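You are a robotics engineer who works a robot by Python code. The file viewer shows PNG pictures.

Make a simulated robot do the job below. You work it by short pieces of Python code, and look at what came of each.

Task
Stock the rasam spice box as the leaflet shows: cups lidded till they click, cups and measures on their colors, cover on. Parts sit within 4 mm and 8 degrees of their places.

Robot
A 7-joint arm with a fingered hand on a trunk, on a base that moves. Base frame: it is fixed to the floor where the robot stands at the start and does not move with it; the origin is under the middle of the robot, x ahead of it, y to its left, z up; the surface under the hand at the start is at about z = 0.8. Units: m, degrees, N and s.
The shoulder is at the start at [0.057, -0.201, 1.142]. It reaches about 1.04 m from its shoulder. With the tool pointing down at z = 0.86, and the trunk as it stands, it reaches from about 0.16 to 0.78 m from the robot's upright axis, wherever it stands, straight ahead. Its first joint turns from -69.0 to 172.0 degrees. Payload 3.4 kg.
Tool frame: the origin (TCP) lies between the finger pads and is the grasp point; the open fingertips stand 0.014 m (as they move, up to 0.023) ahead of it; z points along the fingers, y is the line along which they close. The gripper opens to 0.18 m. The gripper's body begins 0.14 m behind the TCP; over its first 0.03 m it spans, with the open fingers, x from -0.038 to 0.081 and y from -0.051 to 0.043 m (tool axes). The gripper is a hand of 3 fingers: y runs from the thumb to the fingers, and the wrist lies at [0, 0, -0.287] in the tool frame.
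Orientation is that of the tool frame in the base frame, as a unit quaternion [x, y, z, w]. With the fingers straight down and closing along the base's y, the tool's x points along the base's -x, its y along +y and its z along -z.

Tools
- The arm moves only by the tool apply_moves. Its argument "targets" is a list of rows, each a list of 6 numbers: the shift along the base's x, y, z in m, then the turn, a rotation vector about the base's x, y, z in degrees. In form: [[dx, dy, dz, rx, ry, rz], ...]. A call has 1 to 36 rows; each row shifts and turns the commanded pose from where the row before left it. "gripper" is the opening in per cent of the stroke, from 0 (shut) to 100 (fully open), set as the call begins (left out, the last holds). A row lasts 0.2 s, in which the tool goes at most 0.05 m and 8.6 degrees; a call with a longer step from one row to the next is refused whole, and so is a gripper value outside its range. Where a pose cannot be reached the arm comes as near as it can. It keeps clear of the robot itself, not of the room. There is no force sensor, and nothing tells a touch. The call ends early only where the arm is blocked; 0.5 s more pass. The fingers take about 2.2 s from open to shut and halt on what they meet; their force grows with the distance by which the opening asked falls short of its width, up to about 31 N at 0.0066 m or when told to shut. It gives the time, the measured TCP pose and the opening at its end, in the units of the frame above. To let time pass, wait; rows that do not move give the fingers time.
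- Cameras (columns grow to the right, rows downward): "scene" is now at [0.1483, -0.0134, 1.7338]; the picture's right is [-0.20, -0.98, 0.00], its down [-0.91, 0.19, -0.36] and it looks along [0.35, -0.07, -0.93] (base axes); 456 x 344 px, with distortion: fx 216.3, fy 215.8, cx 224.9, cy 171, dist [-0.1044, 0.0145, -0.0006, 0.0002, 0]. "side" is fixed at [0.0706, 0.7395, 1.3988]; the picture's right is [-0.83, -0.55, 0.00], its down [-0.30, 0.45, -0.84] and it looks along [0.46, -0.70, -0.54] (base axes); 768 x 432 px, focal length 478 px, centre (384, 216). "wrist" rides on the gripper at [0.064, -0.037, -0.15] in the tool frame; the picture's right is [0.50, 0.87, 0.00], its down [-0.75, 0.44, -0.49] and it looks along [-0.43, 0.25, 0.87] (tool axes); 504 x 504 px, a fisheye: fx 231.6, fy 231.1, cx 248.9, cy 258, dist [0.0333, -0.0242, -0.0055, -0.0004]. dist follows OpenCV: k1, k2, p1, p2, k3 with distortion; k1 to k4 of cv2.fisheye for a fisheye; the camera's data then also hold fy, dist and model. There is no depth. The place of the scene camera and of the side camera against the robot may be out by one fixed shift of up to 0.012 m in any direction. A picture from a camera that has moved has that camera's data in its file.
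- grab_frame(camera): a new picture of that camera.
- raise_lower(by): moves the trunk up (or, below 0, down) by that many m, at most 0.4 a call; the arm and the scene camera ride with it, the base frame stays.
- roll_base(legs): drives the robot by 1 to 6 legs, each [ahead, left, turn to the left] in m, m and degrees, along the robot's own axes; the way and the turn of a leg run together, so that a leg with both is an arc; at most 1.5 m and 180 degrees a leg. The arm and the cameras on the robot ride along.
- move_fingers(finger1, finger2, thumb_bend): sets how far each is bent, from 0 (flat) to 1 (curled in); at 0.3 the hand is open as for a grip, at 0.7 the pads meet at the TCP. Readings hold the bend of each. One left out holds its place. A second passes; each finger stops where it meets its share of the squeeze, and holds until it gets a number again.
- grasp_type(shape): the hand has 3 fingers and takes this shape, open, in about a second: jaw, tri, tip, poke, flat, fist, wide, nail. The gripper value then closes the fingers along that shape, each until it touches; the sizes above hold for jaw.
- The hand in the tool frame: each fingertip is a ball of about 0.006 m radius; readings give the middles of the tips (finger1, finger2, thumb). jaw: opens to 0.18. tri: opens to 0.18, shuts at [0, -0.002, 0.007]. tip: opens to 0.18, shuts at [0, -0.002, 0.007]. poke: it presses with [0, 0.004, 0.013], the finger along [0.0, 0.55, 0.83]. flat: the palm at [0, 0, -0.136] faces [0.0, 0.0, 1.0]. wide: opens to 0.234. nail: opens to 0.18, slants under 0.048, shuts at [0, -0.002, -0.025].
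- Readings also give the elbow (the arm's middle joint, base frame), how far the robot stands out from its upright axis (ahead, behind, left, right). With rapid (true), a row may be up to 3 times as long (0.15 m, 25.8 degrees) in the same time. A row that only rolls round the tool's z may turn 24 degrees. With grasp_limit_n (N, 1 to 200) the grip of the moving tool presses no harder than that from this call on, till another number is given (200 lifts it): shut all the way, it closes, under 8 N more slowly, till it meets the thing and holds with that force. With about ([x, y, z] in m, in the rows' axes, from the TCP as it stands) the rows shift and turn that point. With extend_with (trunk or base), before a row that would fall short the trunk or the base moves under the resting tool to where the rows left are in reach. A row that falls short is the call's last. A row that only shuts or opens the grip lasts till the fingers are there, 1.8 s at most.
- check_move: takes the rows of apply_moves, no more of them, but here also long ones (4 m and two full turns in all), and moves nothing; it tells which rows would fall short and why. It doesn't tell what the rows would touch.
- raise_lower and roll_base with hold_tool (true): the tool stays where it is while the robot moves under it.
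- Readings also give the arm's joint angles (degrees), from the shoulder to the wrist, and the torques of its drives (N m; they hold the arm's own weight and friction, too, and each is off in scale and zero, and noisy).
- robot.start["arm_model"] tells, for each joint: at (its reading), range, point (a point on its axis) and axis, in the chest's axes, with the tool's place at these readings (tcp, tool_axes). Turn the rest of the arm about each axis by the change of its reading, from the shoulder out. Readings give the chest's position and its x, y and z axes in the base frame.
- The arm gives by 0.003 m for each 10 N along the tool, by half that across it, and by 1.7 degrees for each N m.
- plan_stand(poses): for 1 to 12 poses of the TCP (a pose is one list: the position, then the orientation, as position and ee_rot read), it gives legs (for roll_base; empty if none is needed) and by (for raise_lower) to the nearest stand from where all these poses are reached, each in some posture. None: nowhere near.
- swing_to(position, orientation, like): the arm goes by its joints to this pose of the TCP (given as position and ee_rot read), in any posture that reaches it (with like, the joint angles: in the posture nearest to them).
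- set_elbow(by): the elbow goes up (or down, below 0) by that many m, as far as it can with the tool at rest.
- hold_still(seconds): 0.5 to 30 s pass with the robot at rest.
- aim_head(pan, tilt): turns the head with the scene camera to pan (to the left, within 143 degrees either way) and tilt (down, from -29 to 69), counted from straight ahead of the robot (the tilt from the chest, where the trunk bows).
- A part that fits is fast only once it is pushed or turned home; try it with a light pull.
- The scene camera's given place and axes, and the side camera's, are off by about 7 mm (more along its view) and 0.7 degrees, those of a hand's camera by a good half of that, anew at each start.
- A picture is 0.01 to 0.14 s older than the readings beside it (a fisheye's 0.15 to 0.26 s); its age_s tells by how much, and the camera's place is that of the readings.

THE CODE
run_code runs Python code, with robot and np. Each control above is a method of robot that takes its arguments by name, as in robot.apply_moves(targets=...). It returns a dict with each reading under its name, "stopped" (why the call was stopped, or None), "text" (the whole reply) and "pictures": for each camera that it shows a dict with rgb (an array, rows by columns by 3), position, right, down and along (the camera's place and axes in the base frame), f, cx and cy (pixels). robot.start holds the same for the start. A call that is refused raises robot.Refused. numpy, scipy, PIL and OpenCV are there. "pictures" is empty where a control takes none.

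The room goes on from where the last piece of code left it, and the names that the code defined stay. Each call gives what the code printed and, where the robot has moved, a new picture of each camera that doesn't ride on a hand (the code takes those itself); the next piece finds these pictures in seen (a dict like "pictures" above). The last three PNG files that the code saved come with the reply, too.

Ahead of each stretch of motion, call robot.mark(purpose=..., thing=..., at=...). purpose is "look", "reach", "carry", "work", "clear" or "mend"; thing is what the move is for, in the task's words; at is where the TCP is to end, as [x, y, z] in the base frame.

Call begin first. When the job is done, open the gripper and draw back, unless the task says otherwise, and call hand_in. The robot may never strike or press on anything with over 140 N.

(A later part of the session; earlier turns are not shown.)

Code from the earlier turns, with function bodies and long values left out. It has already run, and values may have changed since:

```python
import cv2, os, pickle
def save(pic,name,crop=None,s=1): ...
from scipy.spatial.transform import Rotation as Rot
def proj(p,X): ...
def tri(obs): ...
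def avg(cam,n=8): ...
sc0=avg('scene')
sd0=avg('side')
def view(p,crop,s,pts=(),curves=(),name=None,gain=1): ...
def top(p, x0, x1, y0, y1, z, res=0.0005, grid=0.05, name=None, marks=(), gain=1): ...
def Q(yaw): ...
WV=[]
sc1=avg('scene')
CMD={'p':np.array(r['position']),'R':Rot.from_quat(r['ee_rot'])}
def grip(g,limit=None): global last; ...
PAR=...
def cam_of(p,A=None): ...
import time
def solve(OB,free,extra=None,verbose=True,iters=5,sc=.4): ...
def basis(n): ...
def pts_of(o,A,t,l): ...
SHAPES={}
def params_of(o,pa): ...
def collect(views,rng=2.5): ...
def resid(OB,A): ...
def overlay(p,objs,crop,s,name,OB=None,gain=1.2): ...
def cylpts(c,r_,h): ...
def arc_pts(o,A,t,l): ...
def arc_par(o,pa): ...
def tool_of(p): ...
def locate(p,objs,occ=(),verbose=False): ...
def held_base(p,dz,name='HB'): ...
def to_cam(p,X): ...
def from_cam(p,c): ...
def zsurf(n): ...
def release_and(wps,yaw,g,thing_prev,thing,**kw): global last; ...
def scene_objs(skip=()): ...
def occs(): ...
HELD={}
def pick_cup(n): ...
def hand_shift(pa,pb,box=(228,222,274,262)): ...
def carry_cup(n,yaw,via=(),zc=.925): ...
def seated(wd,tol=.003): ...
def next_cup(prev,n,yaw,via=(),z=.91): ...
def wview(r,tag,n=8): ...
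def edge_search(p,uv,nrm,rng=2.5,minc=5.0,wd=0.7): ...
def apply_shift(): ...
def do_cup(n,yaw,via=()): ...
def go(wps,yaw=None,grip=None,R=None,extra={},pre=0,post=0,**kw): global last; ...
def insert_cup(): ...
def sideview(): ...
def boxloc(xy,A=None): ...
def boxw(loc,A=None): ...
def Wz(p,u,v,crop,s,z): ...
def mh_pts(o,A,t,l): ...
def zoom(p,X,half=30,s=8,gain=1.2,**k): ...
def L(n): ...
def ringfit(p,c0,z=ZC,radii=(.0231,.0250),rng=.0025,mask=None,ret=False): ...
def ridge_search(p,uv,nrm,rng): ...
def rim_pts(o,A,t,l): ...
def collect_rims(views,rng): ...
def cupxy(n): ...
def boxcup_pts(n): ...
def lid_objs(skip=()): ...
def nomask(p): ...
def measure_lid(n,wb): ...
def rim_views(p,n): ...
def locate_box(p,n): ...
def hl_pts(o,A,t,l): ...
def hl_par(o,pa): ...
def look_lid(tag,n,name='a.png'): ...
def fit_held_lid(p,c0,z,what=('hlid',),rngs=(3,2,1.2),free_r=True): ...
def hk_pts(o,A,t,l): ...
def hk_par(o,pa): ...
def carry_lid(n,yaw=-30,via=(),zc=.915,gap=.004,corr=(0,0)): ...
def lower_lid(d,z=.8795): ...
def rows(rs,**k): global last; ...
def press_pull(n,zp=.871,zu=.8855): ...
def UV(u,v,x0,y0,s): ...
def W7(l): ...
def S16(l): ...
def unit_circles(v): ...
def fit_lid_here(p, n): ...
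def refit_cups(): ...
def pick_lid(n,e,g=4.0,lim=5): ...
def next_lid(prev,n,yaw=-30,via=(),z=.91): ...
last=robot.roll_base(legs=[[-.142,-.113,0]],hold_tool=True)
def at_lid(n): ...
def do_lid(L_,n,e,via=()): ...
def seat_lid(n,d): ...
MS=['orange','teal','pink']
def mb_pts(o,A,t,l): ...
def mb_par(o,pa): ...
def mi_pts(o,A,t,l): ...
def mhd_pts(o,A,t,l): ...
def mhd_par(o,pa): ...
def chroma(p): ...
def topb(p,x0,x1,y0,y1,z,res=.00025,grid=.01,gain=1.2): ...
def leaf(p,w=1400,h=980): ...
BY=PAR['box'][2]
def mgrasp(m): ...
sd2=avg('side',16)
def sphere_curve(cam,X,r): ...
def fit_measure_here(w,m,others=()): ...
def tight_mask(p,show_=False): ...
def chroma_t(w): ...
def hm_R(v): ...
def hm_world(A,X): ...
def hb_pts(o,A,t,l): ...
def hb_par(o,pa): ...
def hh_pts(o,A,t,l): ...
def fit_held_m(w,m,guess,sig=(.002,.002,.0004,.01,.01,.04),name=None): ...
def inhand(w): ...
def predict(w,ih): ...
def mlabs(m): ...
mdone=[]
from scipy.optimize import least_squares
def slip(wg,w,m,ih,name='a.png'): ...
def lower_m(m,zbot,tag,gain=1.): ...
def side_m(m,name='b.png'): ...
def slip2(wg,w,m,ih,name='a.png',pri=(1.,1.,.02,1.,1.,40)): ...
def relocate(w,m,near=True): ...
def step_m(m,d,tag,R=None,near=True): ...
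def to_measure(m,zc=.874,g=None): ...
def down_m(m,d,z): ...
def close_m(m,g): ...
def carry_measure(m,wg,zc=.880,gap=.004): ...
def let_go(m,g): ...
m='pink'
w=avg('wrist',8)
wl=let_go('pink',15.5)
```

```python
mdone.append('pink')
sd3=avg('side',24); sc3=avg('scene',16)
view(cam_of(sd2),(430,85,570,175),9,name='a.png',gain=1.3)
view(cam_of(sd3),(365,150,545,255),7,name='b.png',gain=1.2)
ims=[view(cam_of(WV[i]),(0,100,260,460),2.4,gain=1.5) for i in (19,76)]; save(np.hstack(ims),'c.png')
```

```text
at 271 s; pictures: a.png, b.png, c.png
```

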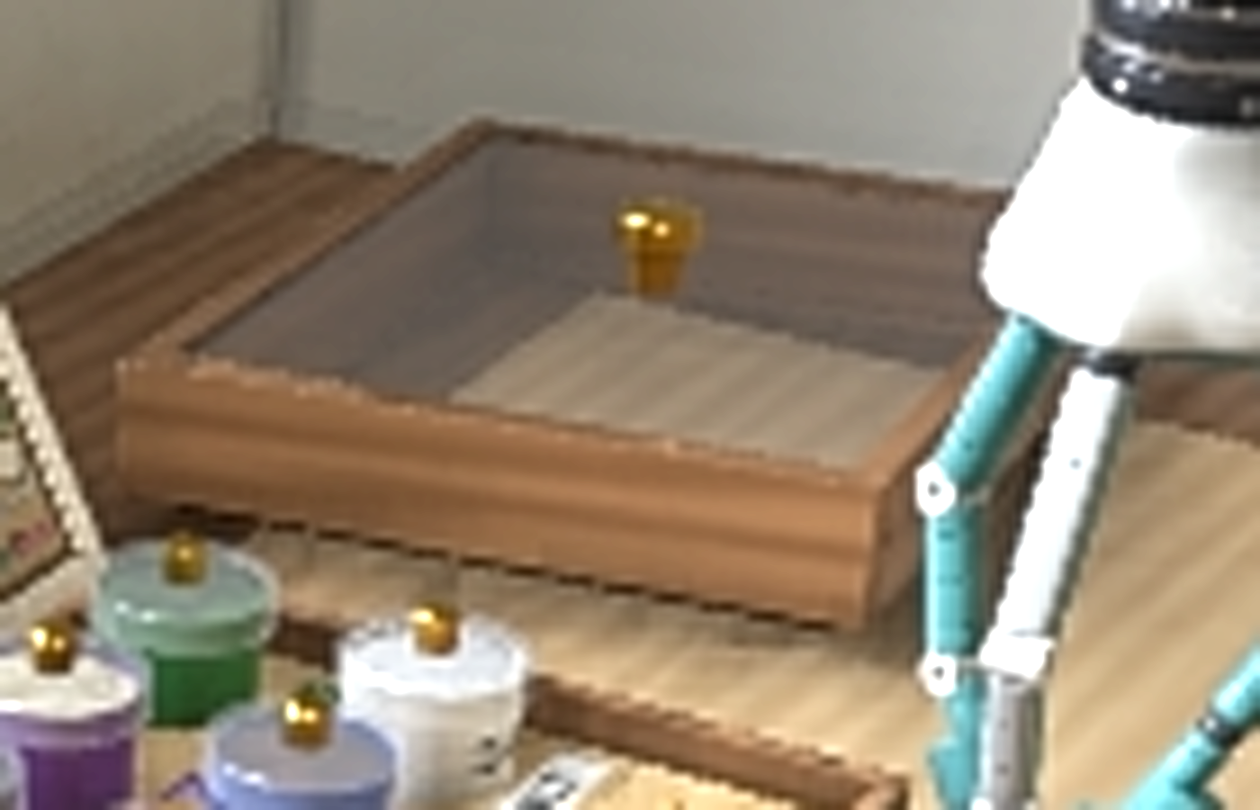

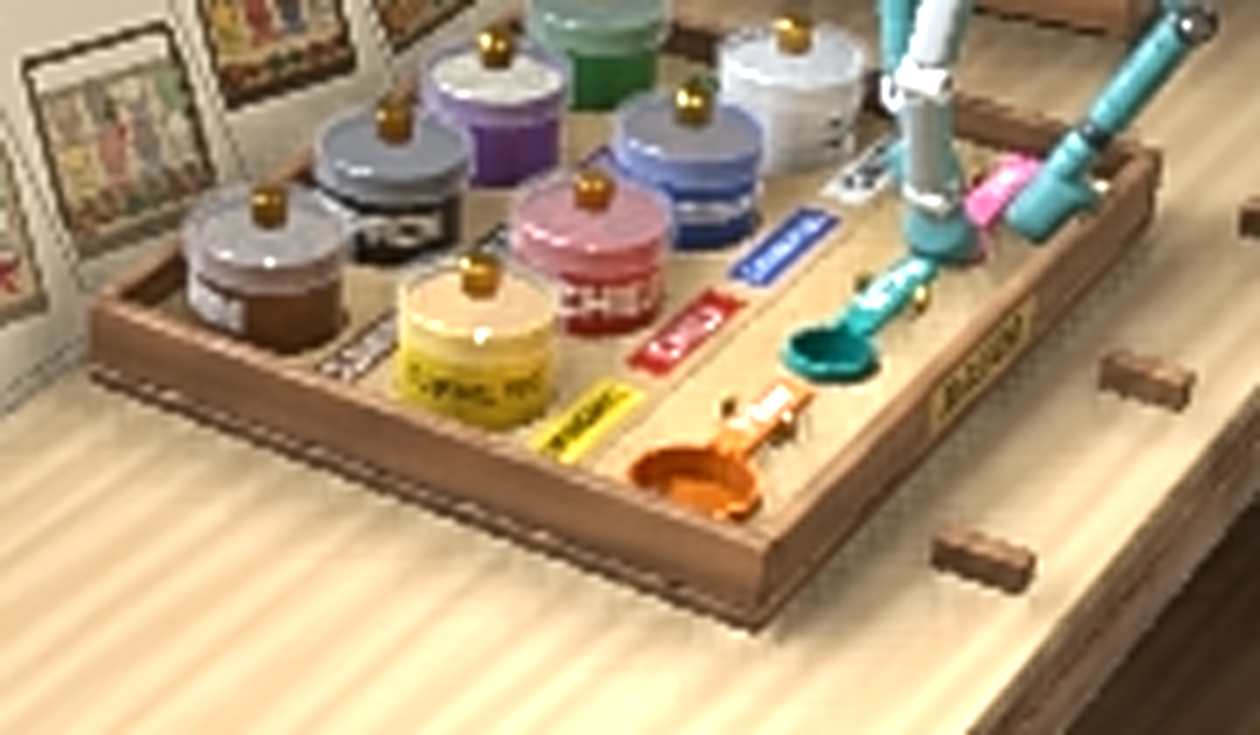

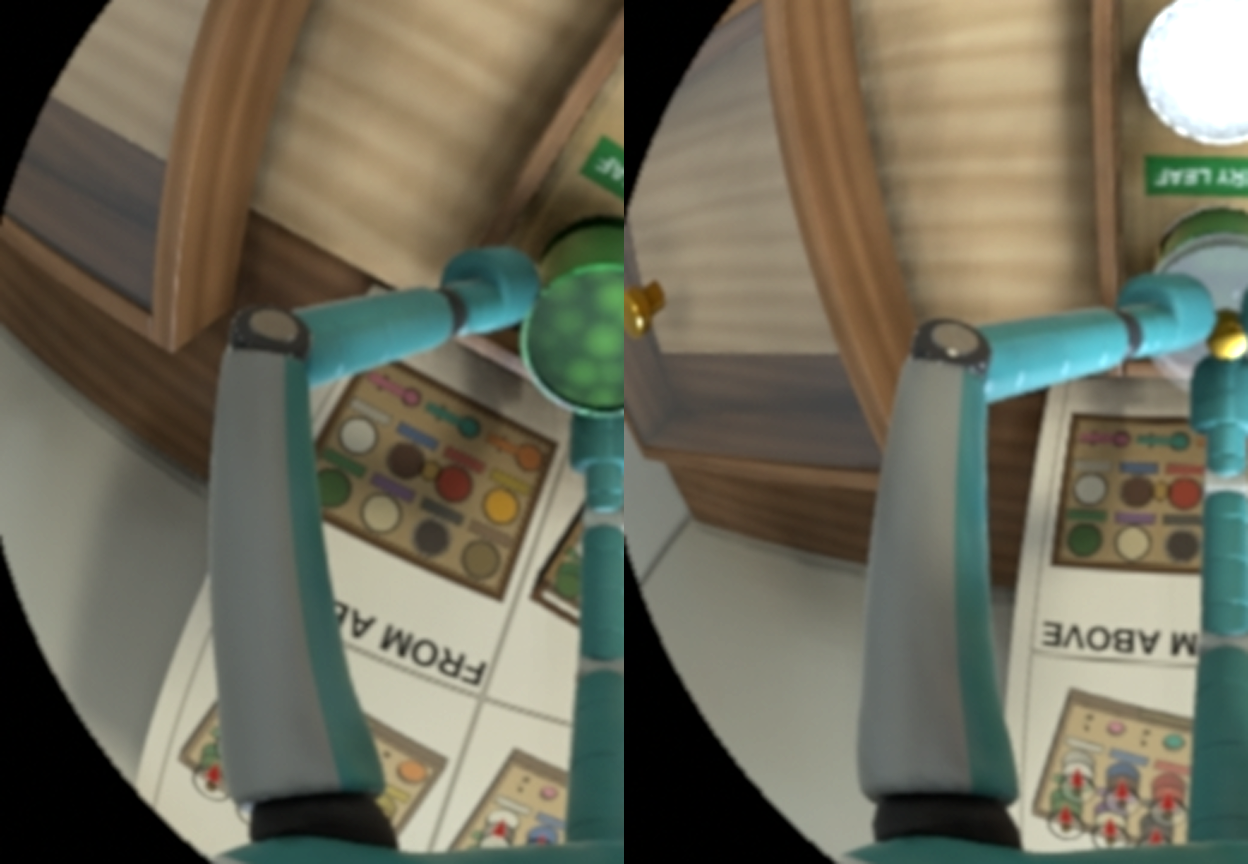

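```python
def pix(x,y,crop,s): return ((x+.5)/s-.5+crop[0],(y+.5)/s-.5+crop[1])
cs=cam_of(sd2); c19=cam_of(WV[19]); c76=cam_of(WV[76]); c36=cam_of(WV[36])
S=lambda x,y:(cs,pix(x,y,(430,85),9))
print('top BL',tri([S(120,362),(c19,pix(172,352,(0,100),2.4))]))
print('top FL',tri([S(880,487),(c36,pix(358,712-650,(0,0),2.5))]))
print('bot FL',tri([S(860,625),(c36,pix(416,753-650,(0,0),2.5))]))
print('top BR',tri([S(478,118),(c76,pix(640-624,455,(0,100),2.4))]))
print('knob foot',tri([S(657,290),(c76,pix(660-624,297,(0,100),2.4))]))
print('knob head',tri([S(657,222),(c76,pix(634-624,316,(0,100),2.4))]))
view(cam_of(sd0),(430,85,570,175),9,name='a.png',gain=1.3)
save(np.hstack([top(cam_of(p),.36,.72,-.82,-.42,.865,res=.0006,grid=.05,gain=1.4) for p in (sc0,sc1)]),'b.png')
```

```text
top BL (array([ 0.66180468, -0.44882862,  0.85894608]), [array([ 0., -0.]), array([ 0., -0.])])
top FL (array([ 0.41250291, -0.45620861,  0.87306525]), [array([-0.2,  0.1]), array([ 0.1, -0.6])])
bot FL (array([ 0.41079235, -0.45652826,  0.8284625 ]), [array([ 0.1, -0. ]), array([-0. ,  0.1])])
top BR (array([ 0.67019033, -0.7547114 ,  0.85122675]), [array([ 0.4, -0.1]), array([0.5, 0.4])])
knob foot (array([ 0.54634929, -0.6173921 ,  0.8528867 ]), [array([-0.5,  0.3]), array([-0.9, -0.4])])
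knob head (array([ 0.54654437, -0.61104246,  0.8794213 ]), [array([-0.2,  0.1]), array([-0.4, -0.1])])
at 271 s; pictures: a.png, b.png
```

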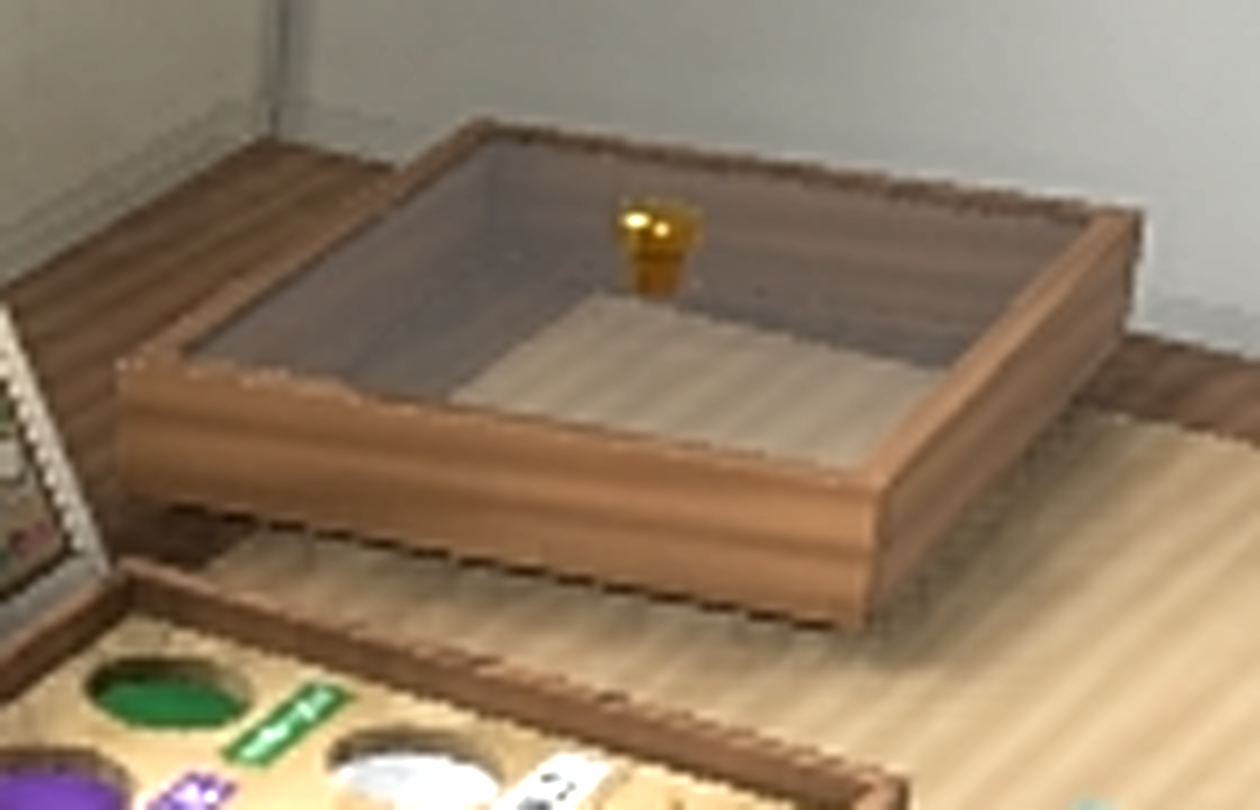

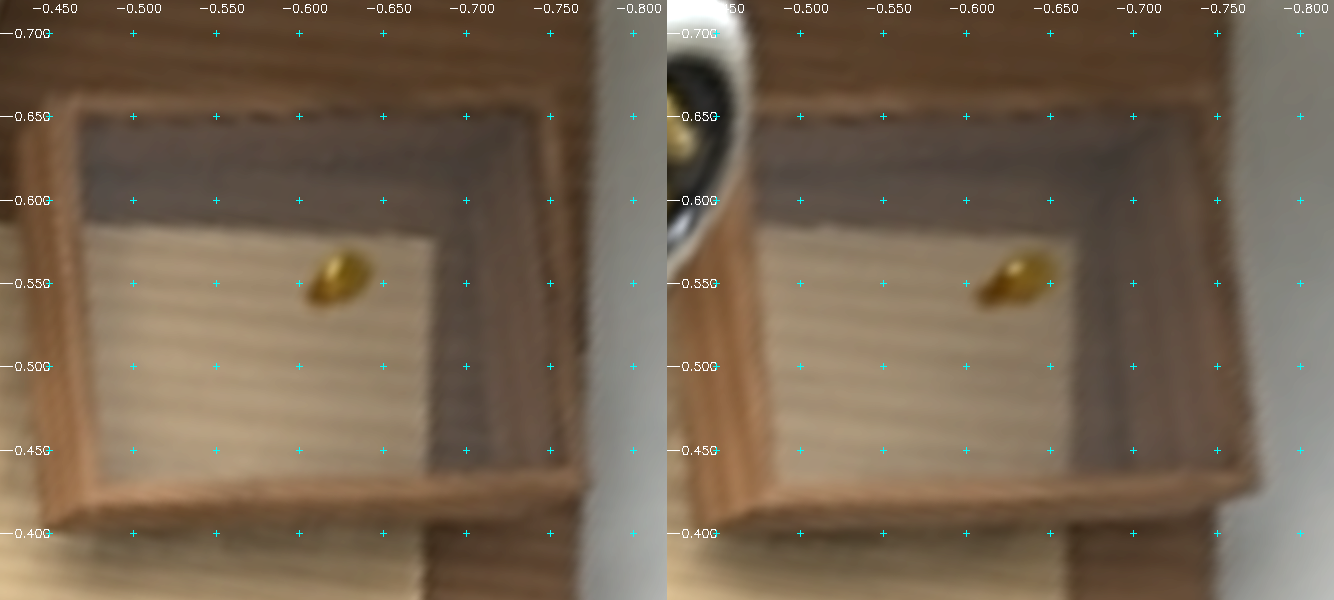

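```python
def rect_pts(a,b,t):
    s=np.floor(t).astype(int)%4; f=(t-np.floor(t))*2-1
    return np.c_[np.choose(s,[a+0*f,-f*a,-a+0*f,f*a]),np.choose(s,[f*b,b+0*f,-f*b,-b+0*f])]
def frame_local(G,t,l):
    a,b,H,w=G[:4]; xy=np.where((l==1)[:,None],rect_pts(a-w,b-w,t),rect_pts(a,b,t)); return np.c_[xy,-H*(l==2)]
def cov_pose(A): v=A['CP']; return v[:3],Rot.from_euler('xyz',v[3:]).as_matrix()
def box_pose(A): v=A['BP']; return np.r_[boxw(v[:2],A),v[2]],Rot.from_euler('z',A['box'][2]+v[3]).as_matrix()
def mk_frame(posef,gk):
    def pts(o,A,t,l): c,R=posef(A); return c+frame_local(A[gk],t,l)@R.T
    def par(o,pa):
        c,R=posef(PAR); cl=R.T@(pa['position']-c); a,b=PAR[gk][:2]; n=o[2] if len(o)>2 else 30
        f=np.linspace(.05,.95,n); face=[cl[0]>a+.02,cl[1]>b+.02,cl[0]<-a-.02,cl[1]<-b-.02]; T=[];L=[]
        for s in range(4):
            for l in (0,1,2):
                if str(l) not in o[1]: continue
                if l==2 and not face[s]: continue
                if l==0 and face[s] and 'a' not in o[1]: continue
                if l==1 and face[(s+2)%4] and 'a' not in o[1] and gk=='BG': continue
                T.append(s+f); L.append(l+0*f)
        return (np.concatenate(T),np.concatenate(L)) if T else (np.zeros(0),np.zeros(0))
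    return pts,par
SHAPES['cover']=mk_frame(cov_pose,'CG'); SHAPES['boxrim']=mk_frame(box_pose,'BG')
PAR['BP']=np.array([-.0405,0,.842,0]); PAR['BG']=np.array([.126,.154,.030,.007])
bv=[0,1,2,5,6,7,10,11,14,15,19,20,23,24,27,28,31,32,35,36,37,44,73,74,86,92,93]
def cupocc(i):
    order=['cumin','pepper','garlic','green','turmeric','chili','tamarind','salt']; k=sum(i>=j for j in (5,10,14,19,23,27,31,35)); return [boxcup_pts(m) for m in order[:k]]
vs=[(WV[i],[('boxrim','01')],cupocc(i)) for i in bv]+[(sd0,[('boxrim','012')])]
for rng in (4,2.5,1.5,1.2):
    OB=collect(vs,rng); solve(OB,['BP','BG'],verbose=rng==1.2)
ims=[overlay(WV[i],[('boxrim','01a')],(0,0,504,400),1.6,None,OB) for i in (6,19,32,73)]
save(np.vstack([np.hstack(ims[:2]),np.hstack(ims[2:])]),'a.png'); overlay(sd0,[('boxrim','012a')],(365,140,545,250),7,'b.png',OB)
```

```text
BP [-4.14e+01  5.00e-01  8.42e+02  3.00e-01] +- [0.  0.  0.1 0.3]
BG [124.3 153.9  31.5   6.9] +- [0.  0.  0.3 0. ]
median |res| 0.215
at 271 s; pictures: a.png, b.png
```

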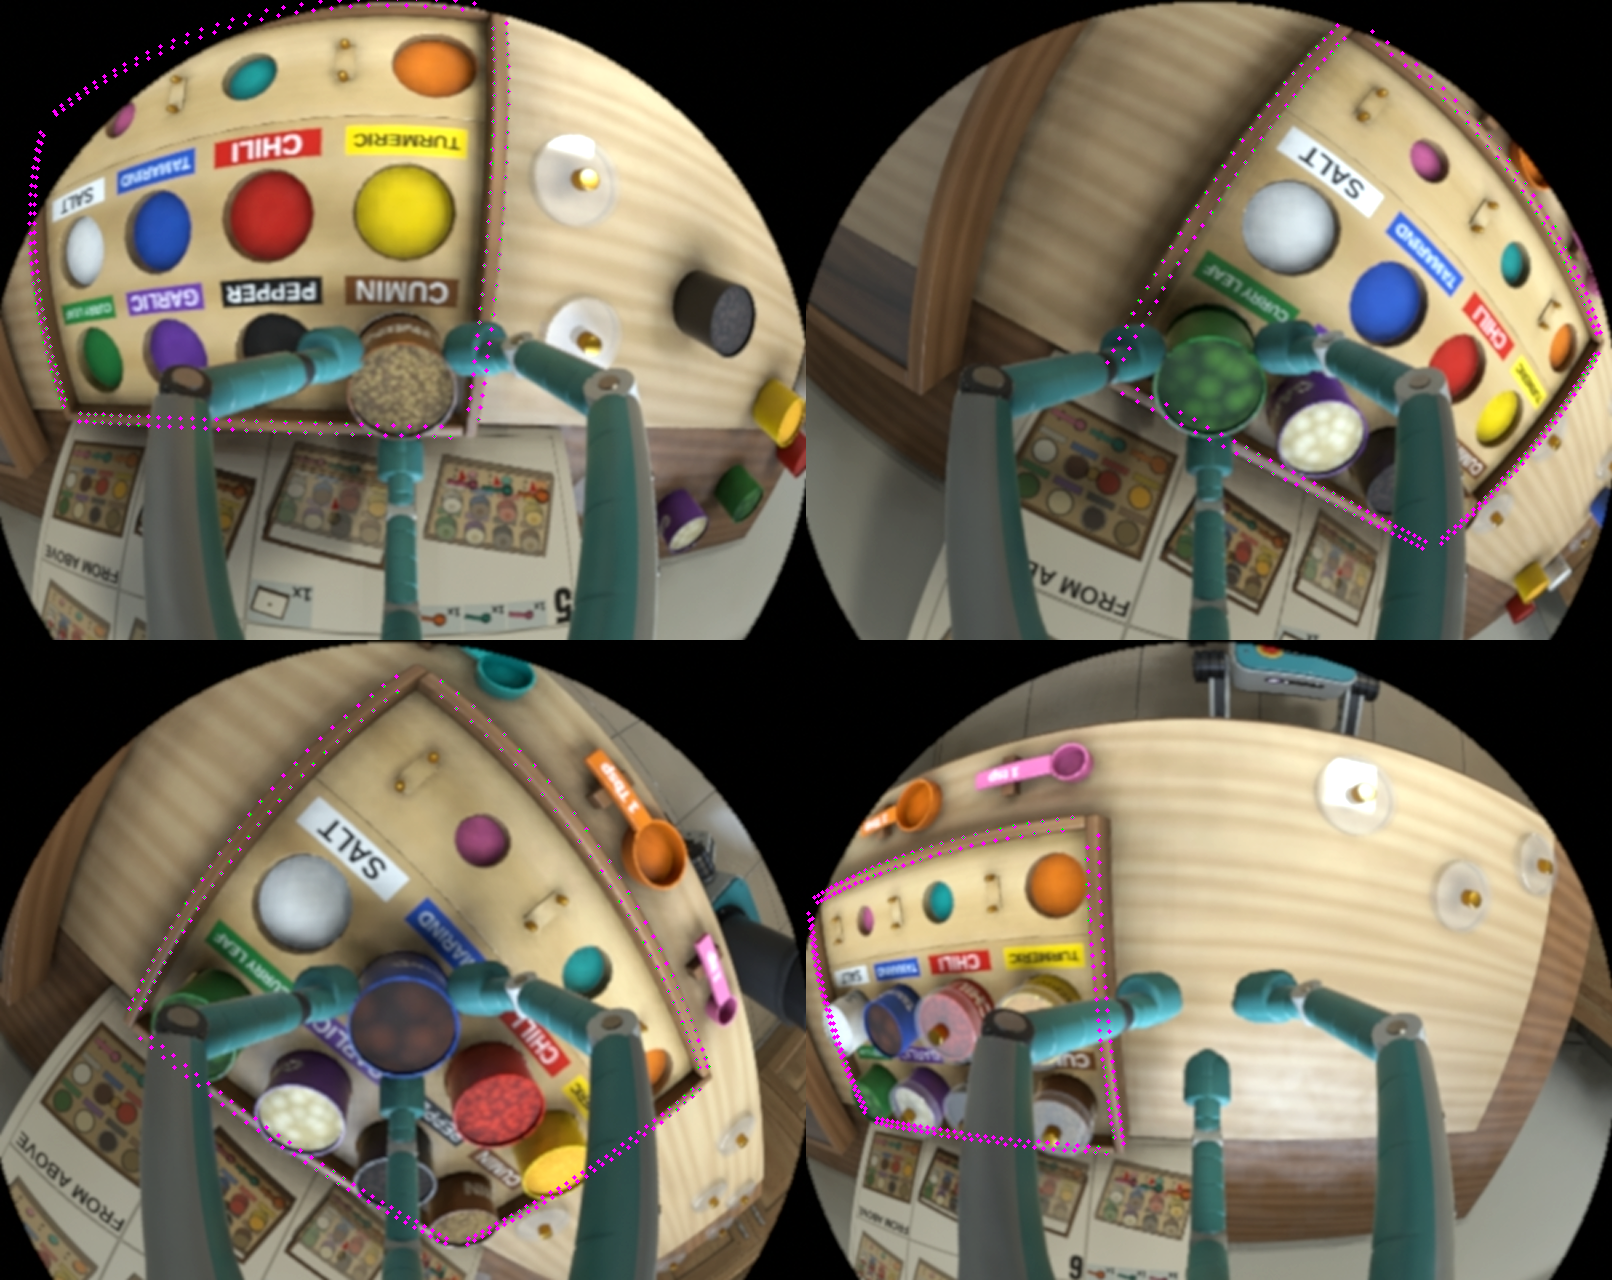

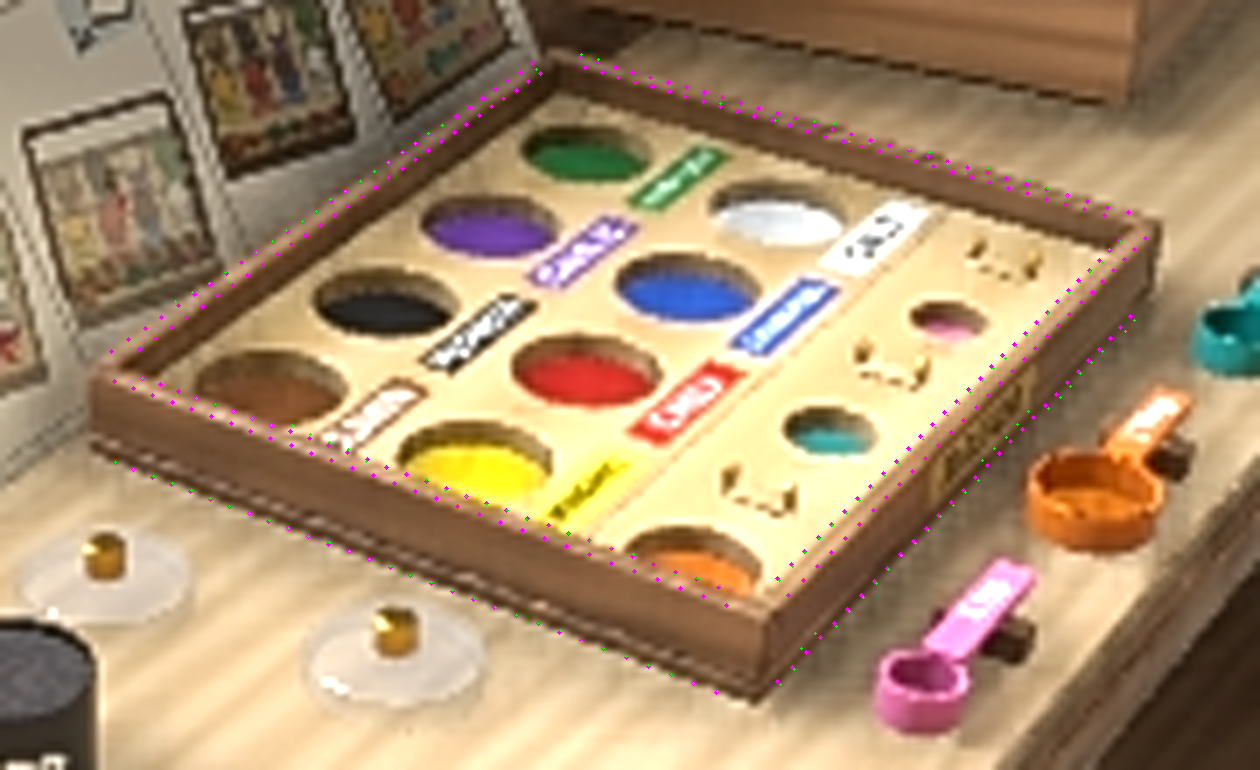

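```python
PAR['CG']=np.array([.1243,.154,.0445,.007]); PAR['CP']=np.array([.5415,-.606,.861,.025,.052,.03])
pts_=[(np.array([1,1,0]),[S(120,362),(c19,pix(172,352,(0,100),2.4))]),(np.array([-1,1,0]),[S(880,487),(c36,pix(358,62,(0,0),2.5))]),(np.array([-1,1,1]),[S(860,625),(c36,pix(416,103,(0,0),2.5))]),(np.array([1,-1,0]),[S(478,118),(c76,pix(16,455,(0,100),2.4))]),(np.array([-1,-1,0]),[S(1143,212)])]
def rf(x):
    R=Rot.from_euler('xyz',x[3:6]).as_matrix(); out=[]
    for s,ob in pts_:
        X=x[:3]+R@(s*[x[6],x[7],-x[8]])
        for c,u in ob: out.append(proj(c,X)-u)
    return np.concatenate(out)
s=least_squares(rf,np.r_[PAR['CP'],PAR['CG'][:3]]); print(np.round(s.x*1000,1),np.round(s.fun,1)); PAR['CP']=s.x[:6].copy(); PAR['CG'][:3]=s.x[6:]
cv=[14,15,19,20,31,32,35,36,68,76,77,79,82,83,85,88]
vs=[(WV[i],[('cover','012a')],cupocc(i)) for i in cv]+[(sd0,[('cover','012a',60)])]*3
for rng in (2.5,1.5,1.2):
    OB=collect(vs,rng); solve(OB,['CP','CG'],verbose=rng==1.2,extra=lambda A:np.array([(A['CG'][3]-.007)/.001]))
print(np.degrees(PAR['CP'][3:]))
ims=[overlay(WV[i],[('cover','012a')],(0,0,260,400),2.2,None,OB,gain=1.5) for i in (19,36,76)]
save(np.hstack(ims),'a.png'); overlay(sd0,[('cover','012a')],(430,85,570,175),9,'b.png',OB)
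```

```text
[ 542.4 -608.7  860.1   38.9   41.5   41.6  123.7  156.7   42. ] [ 0.4 -0.4  0.2 -0.  -0.2  0.5 -0.2 -0.1 -0.  -0.3  0.1  0.1  0.5  0.
  0.5  0.4  0.6  0. ]
CP [ 543.  -607.3  861.4   30.9   54.4   38.6] +- [0.2 0.7 0.3 1.3 1.3 1.2]
CG [125.  156.2  43.3  11.1] +- [0.1 0.7 0.1 0.1]
median |res| 0.295
[1.77077532 3.11919776 2.21206391]
at 271 s; pictures: a.png, b.png
```

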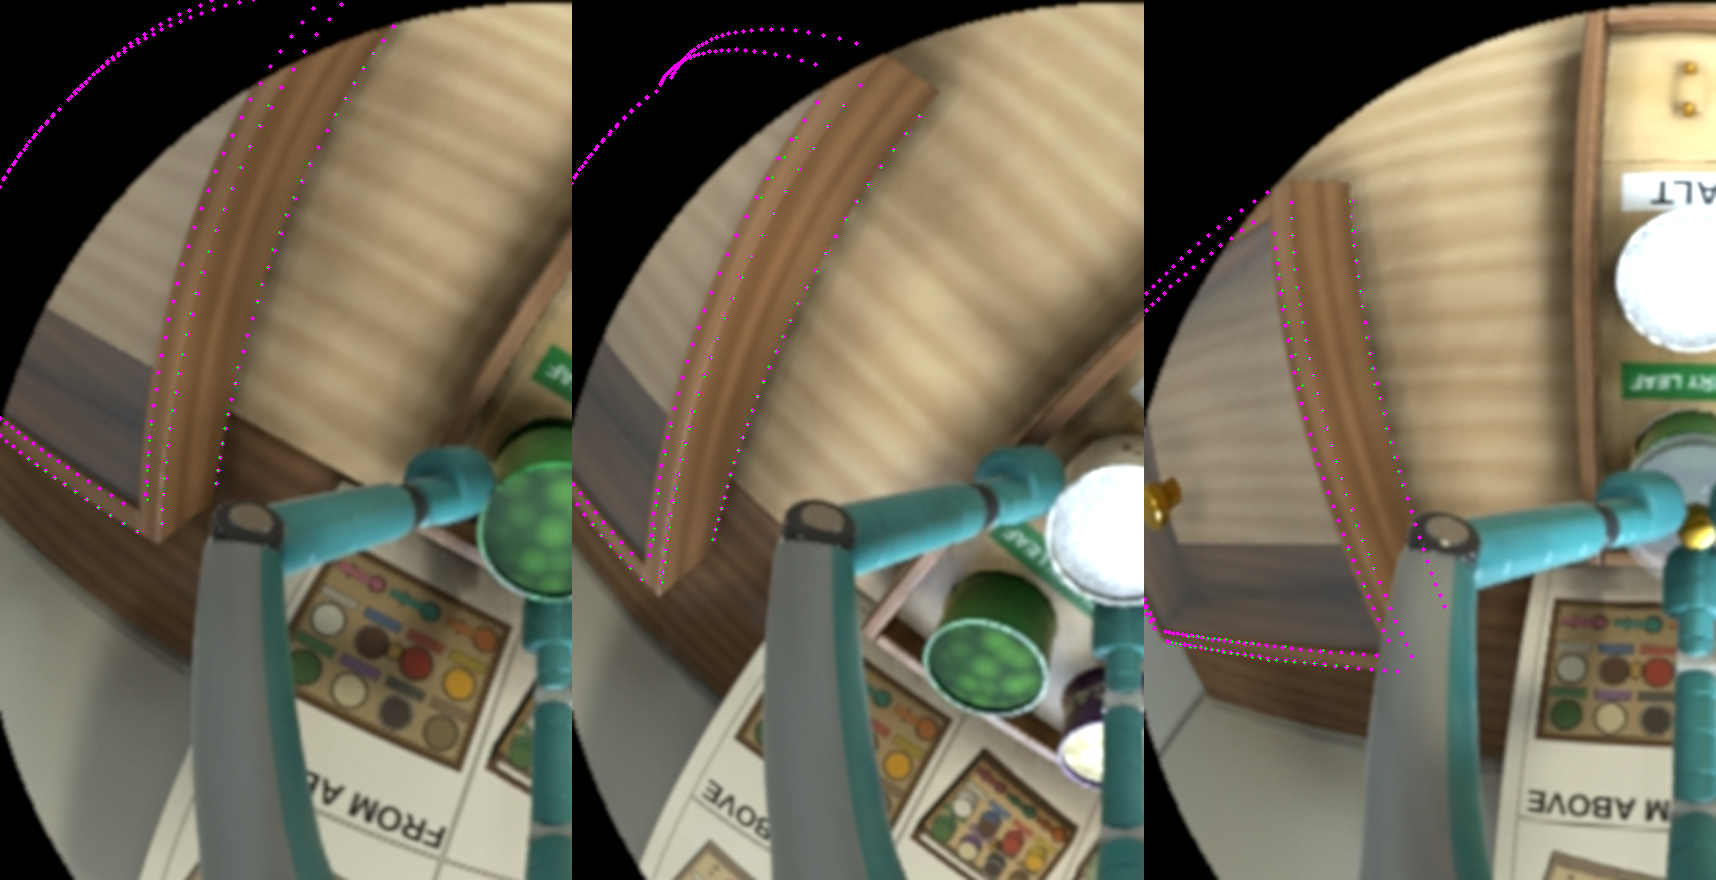

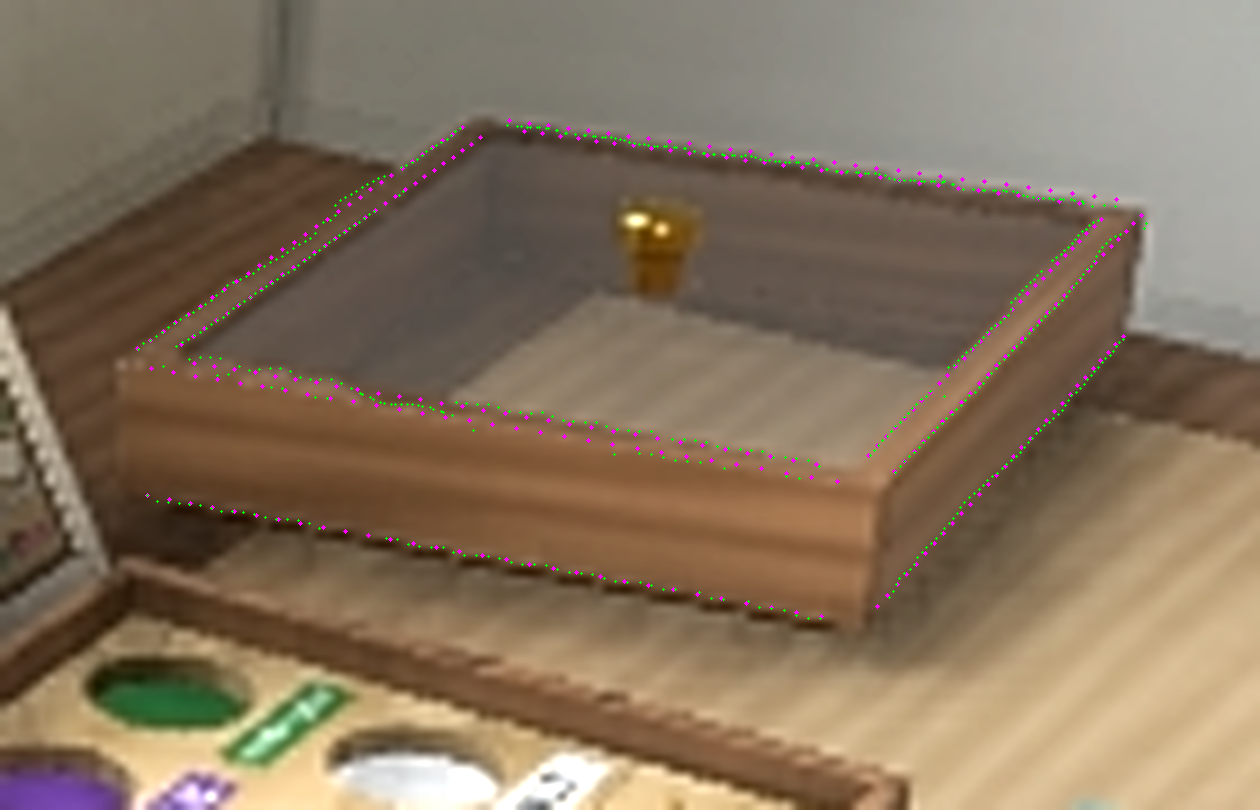

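```python
PAR['CG']=np.array([.1245,.154,.043,.011]); PAR['CP']=np.array([.5427,-.608,.8607,.037,.045,.040])
BC=boxw(PAR['BP'][:2]); print(BC)
def tiltR(v): return Rot.from_euler('z',v[5])*Rot.from_euler('xy',v[3:5])*Rot.from_euler('z',-v[5])
Rg=tiltR(PAR['CP'])*Q(-60); Rp=Q(-60+np.degrees(BY-PAR['CP'][5]))
def chk(seq,D):
    p,R=CMD['p'],CMD['R']; rs=[]
    for P,Rr in seq:
        P=np.array(P)-np.r_[D,0]; rs.append([float(x) for x in np.r_[P-p,(Rr*R.inv()).as_rotvec(degrees=True)]]); p,R=P,Rr
    return robot.check_move(targets=rs)['text']
for D in ([.069,-.234],[.06,-.20],[.04,-.22]):
    print(D,chk([([.40+D[0],-.27+D[1],.93],CMD['R']),([.543,-.609,.92],Rg),([.543,-.609,.872],Rg),([.53,-.6,.965],Rp),([BC[0],BC[1],.965],Rp),([BC[0],BC[1],.89],Rp)],np.array(D))[:400])
print(robot.plan_stand(poses=[[.543,-.609,.872]+list(map(float,Rg.as_quat())),[.53,-.6,.965]+list(map(float,Rp.as_quat())),[float(BC[0]),float(BC[1]),.89]+list(map(float,Rp.as_quat()))])['text'][:400])
print(last['stands out'],last['elbow'],last['robot x, y, heading']); view(cam_of(sc3),(130,40,456,344),4,name='a.png',gain=1.2)
```

```text
[ 0.486544   -0.19007514]
[0.069, -0.234] every row is in reach
fingertips at the last pose, as now bent (base frame): [[0.417, 0.056, 0.886], [0.428, 0.036, 0.886], [0.401, 0.038, 0.885]]
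[0.06, -0.2] every row is in reach
fingertips at the last pose, as now bent (base frame): [[0.426, 0.022, 0.886], [0.437, 0.002, 0.886], [0.41, 0.004, 0.885]]
[0.04, -0.22] every row is in reach
fingertips at the last pose, as now bent (base frame): [[0.446, 0.042, 0.886], [0.457, 0.022, 0.886], [0.43, 0.024, 0.885]]
legs: [[0.15, -0.225, 0.0]]
by: -0.1
[0.597, 0.282, 0.259, 0.646] [0.0441, -0.3706, 1.1325] [-0.1389, 0.1942, 0.8]
at 271 s; pictures: scene, side, a.png
```

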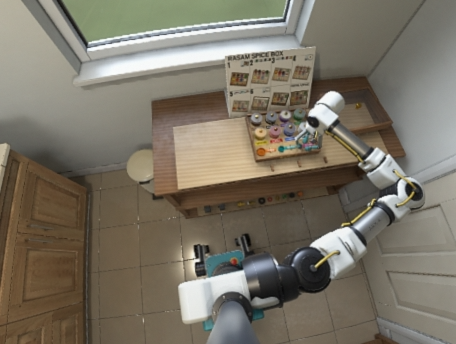

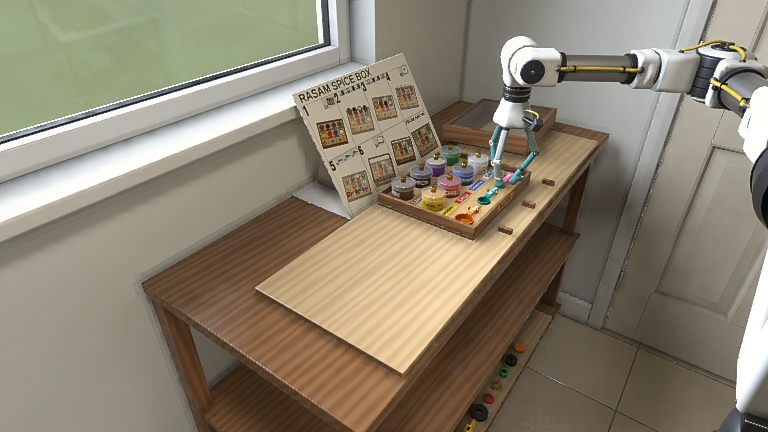

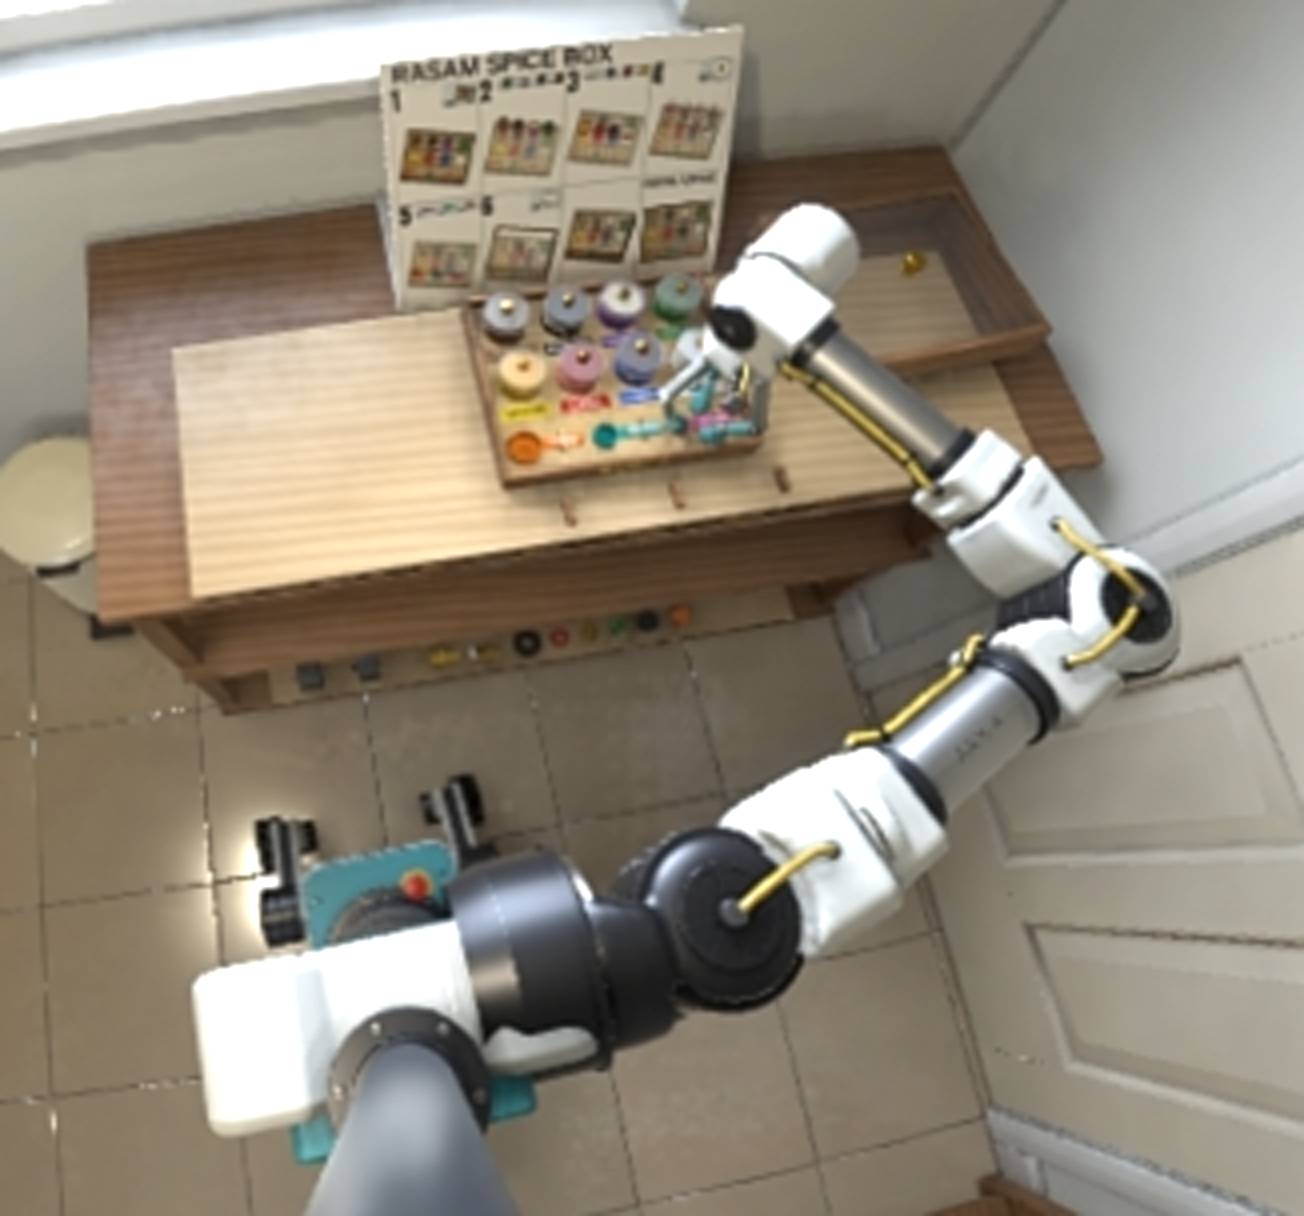

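```python
p=CMD['p']; robot.mark(purpose='clear',thing='pink measure',at=[float(p[0]+.025),float(p[1]-.03),.925])
r=go([[p[0],p[1],.895],[p[0]+.025,p[1]-.03,.925]],vstart=.005,vend=.012,acc=.009,blend=.02)
w=wview(r,'after pink'); locate(w,mlabs('pink')+[('boxrim','01')],occs()); wfin=w
sd4=avg('side',24); ims=[]
im=view(cam_of(w),(100,60,500,400),3.4,gain=1.2); save(im,'a.png')
im=view(cam_of(sd4),(445,160,545,240),12,gain=1.15)
for m in MS:
    PAR['HM']=np.r_[boxw(PAR['mh_'+m][:2]),.8325,0,0,BY]
    for o in [('hbowl',m),('hhand',m)]:
        t,l=params_of(o,cam_of(sd4)); k=l==0
        for u in (proj(cam_of(sd4),pts_of(o,PAR,t[k],l[k]))-[445,160]+.5)*12-.5: cv2.circle(im,(int(u[0]),int(u[1])),1,(0,0,255),-1)
save(im,'b.png')
```

```text
t 273.1 pos [0.4242, -0.2984, 0.9274] err mm [-1.3  3.   2.4] yaw -62.4 tilt [-0.28 -0.23] w 0.0281 stopped None
   q [99.1, 72.9, -81.0, 98.9, 91.8, -100.9, -0.8] tau [17.53, 0.91, 8.97, 0.31, -0.94, -0.31, -0.25] base [-0.1389, 0.1942, 0.8]
view [0.2 0.4 1.2 0.2 0.2 0.2] n 222 med 0.17
at 273 s; pictures: scene, side, a.png, b.png
```

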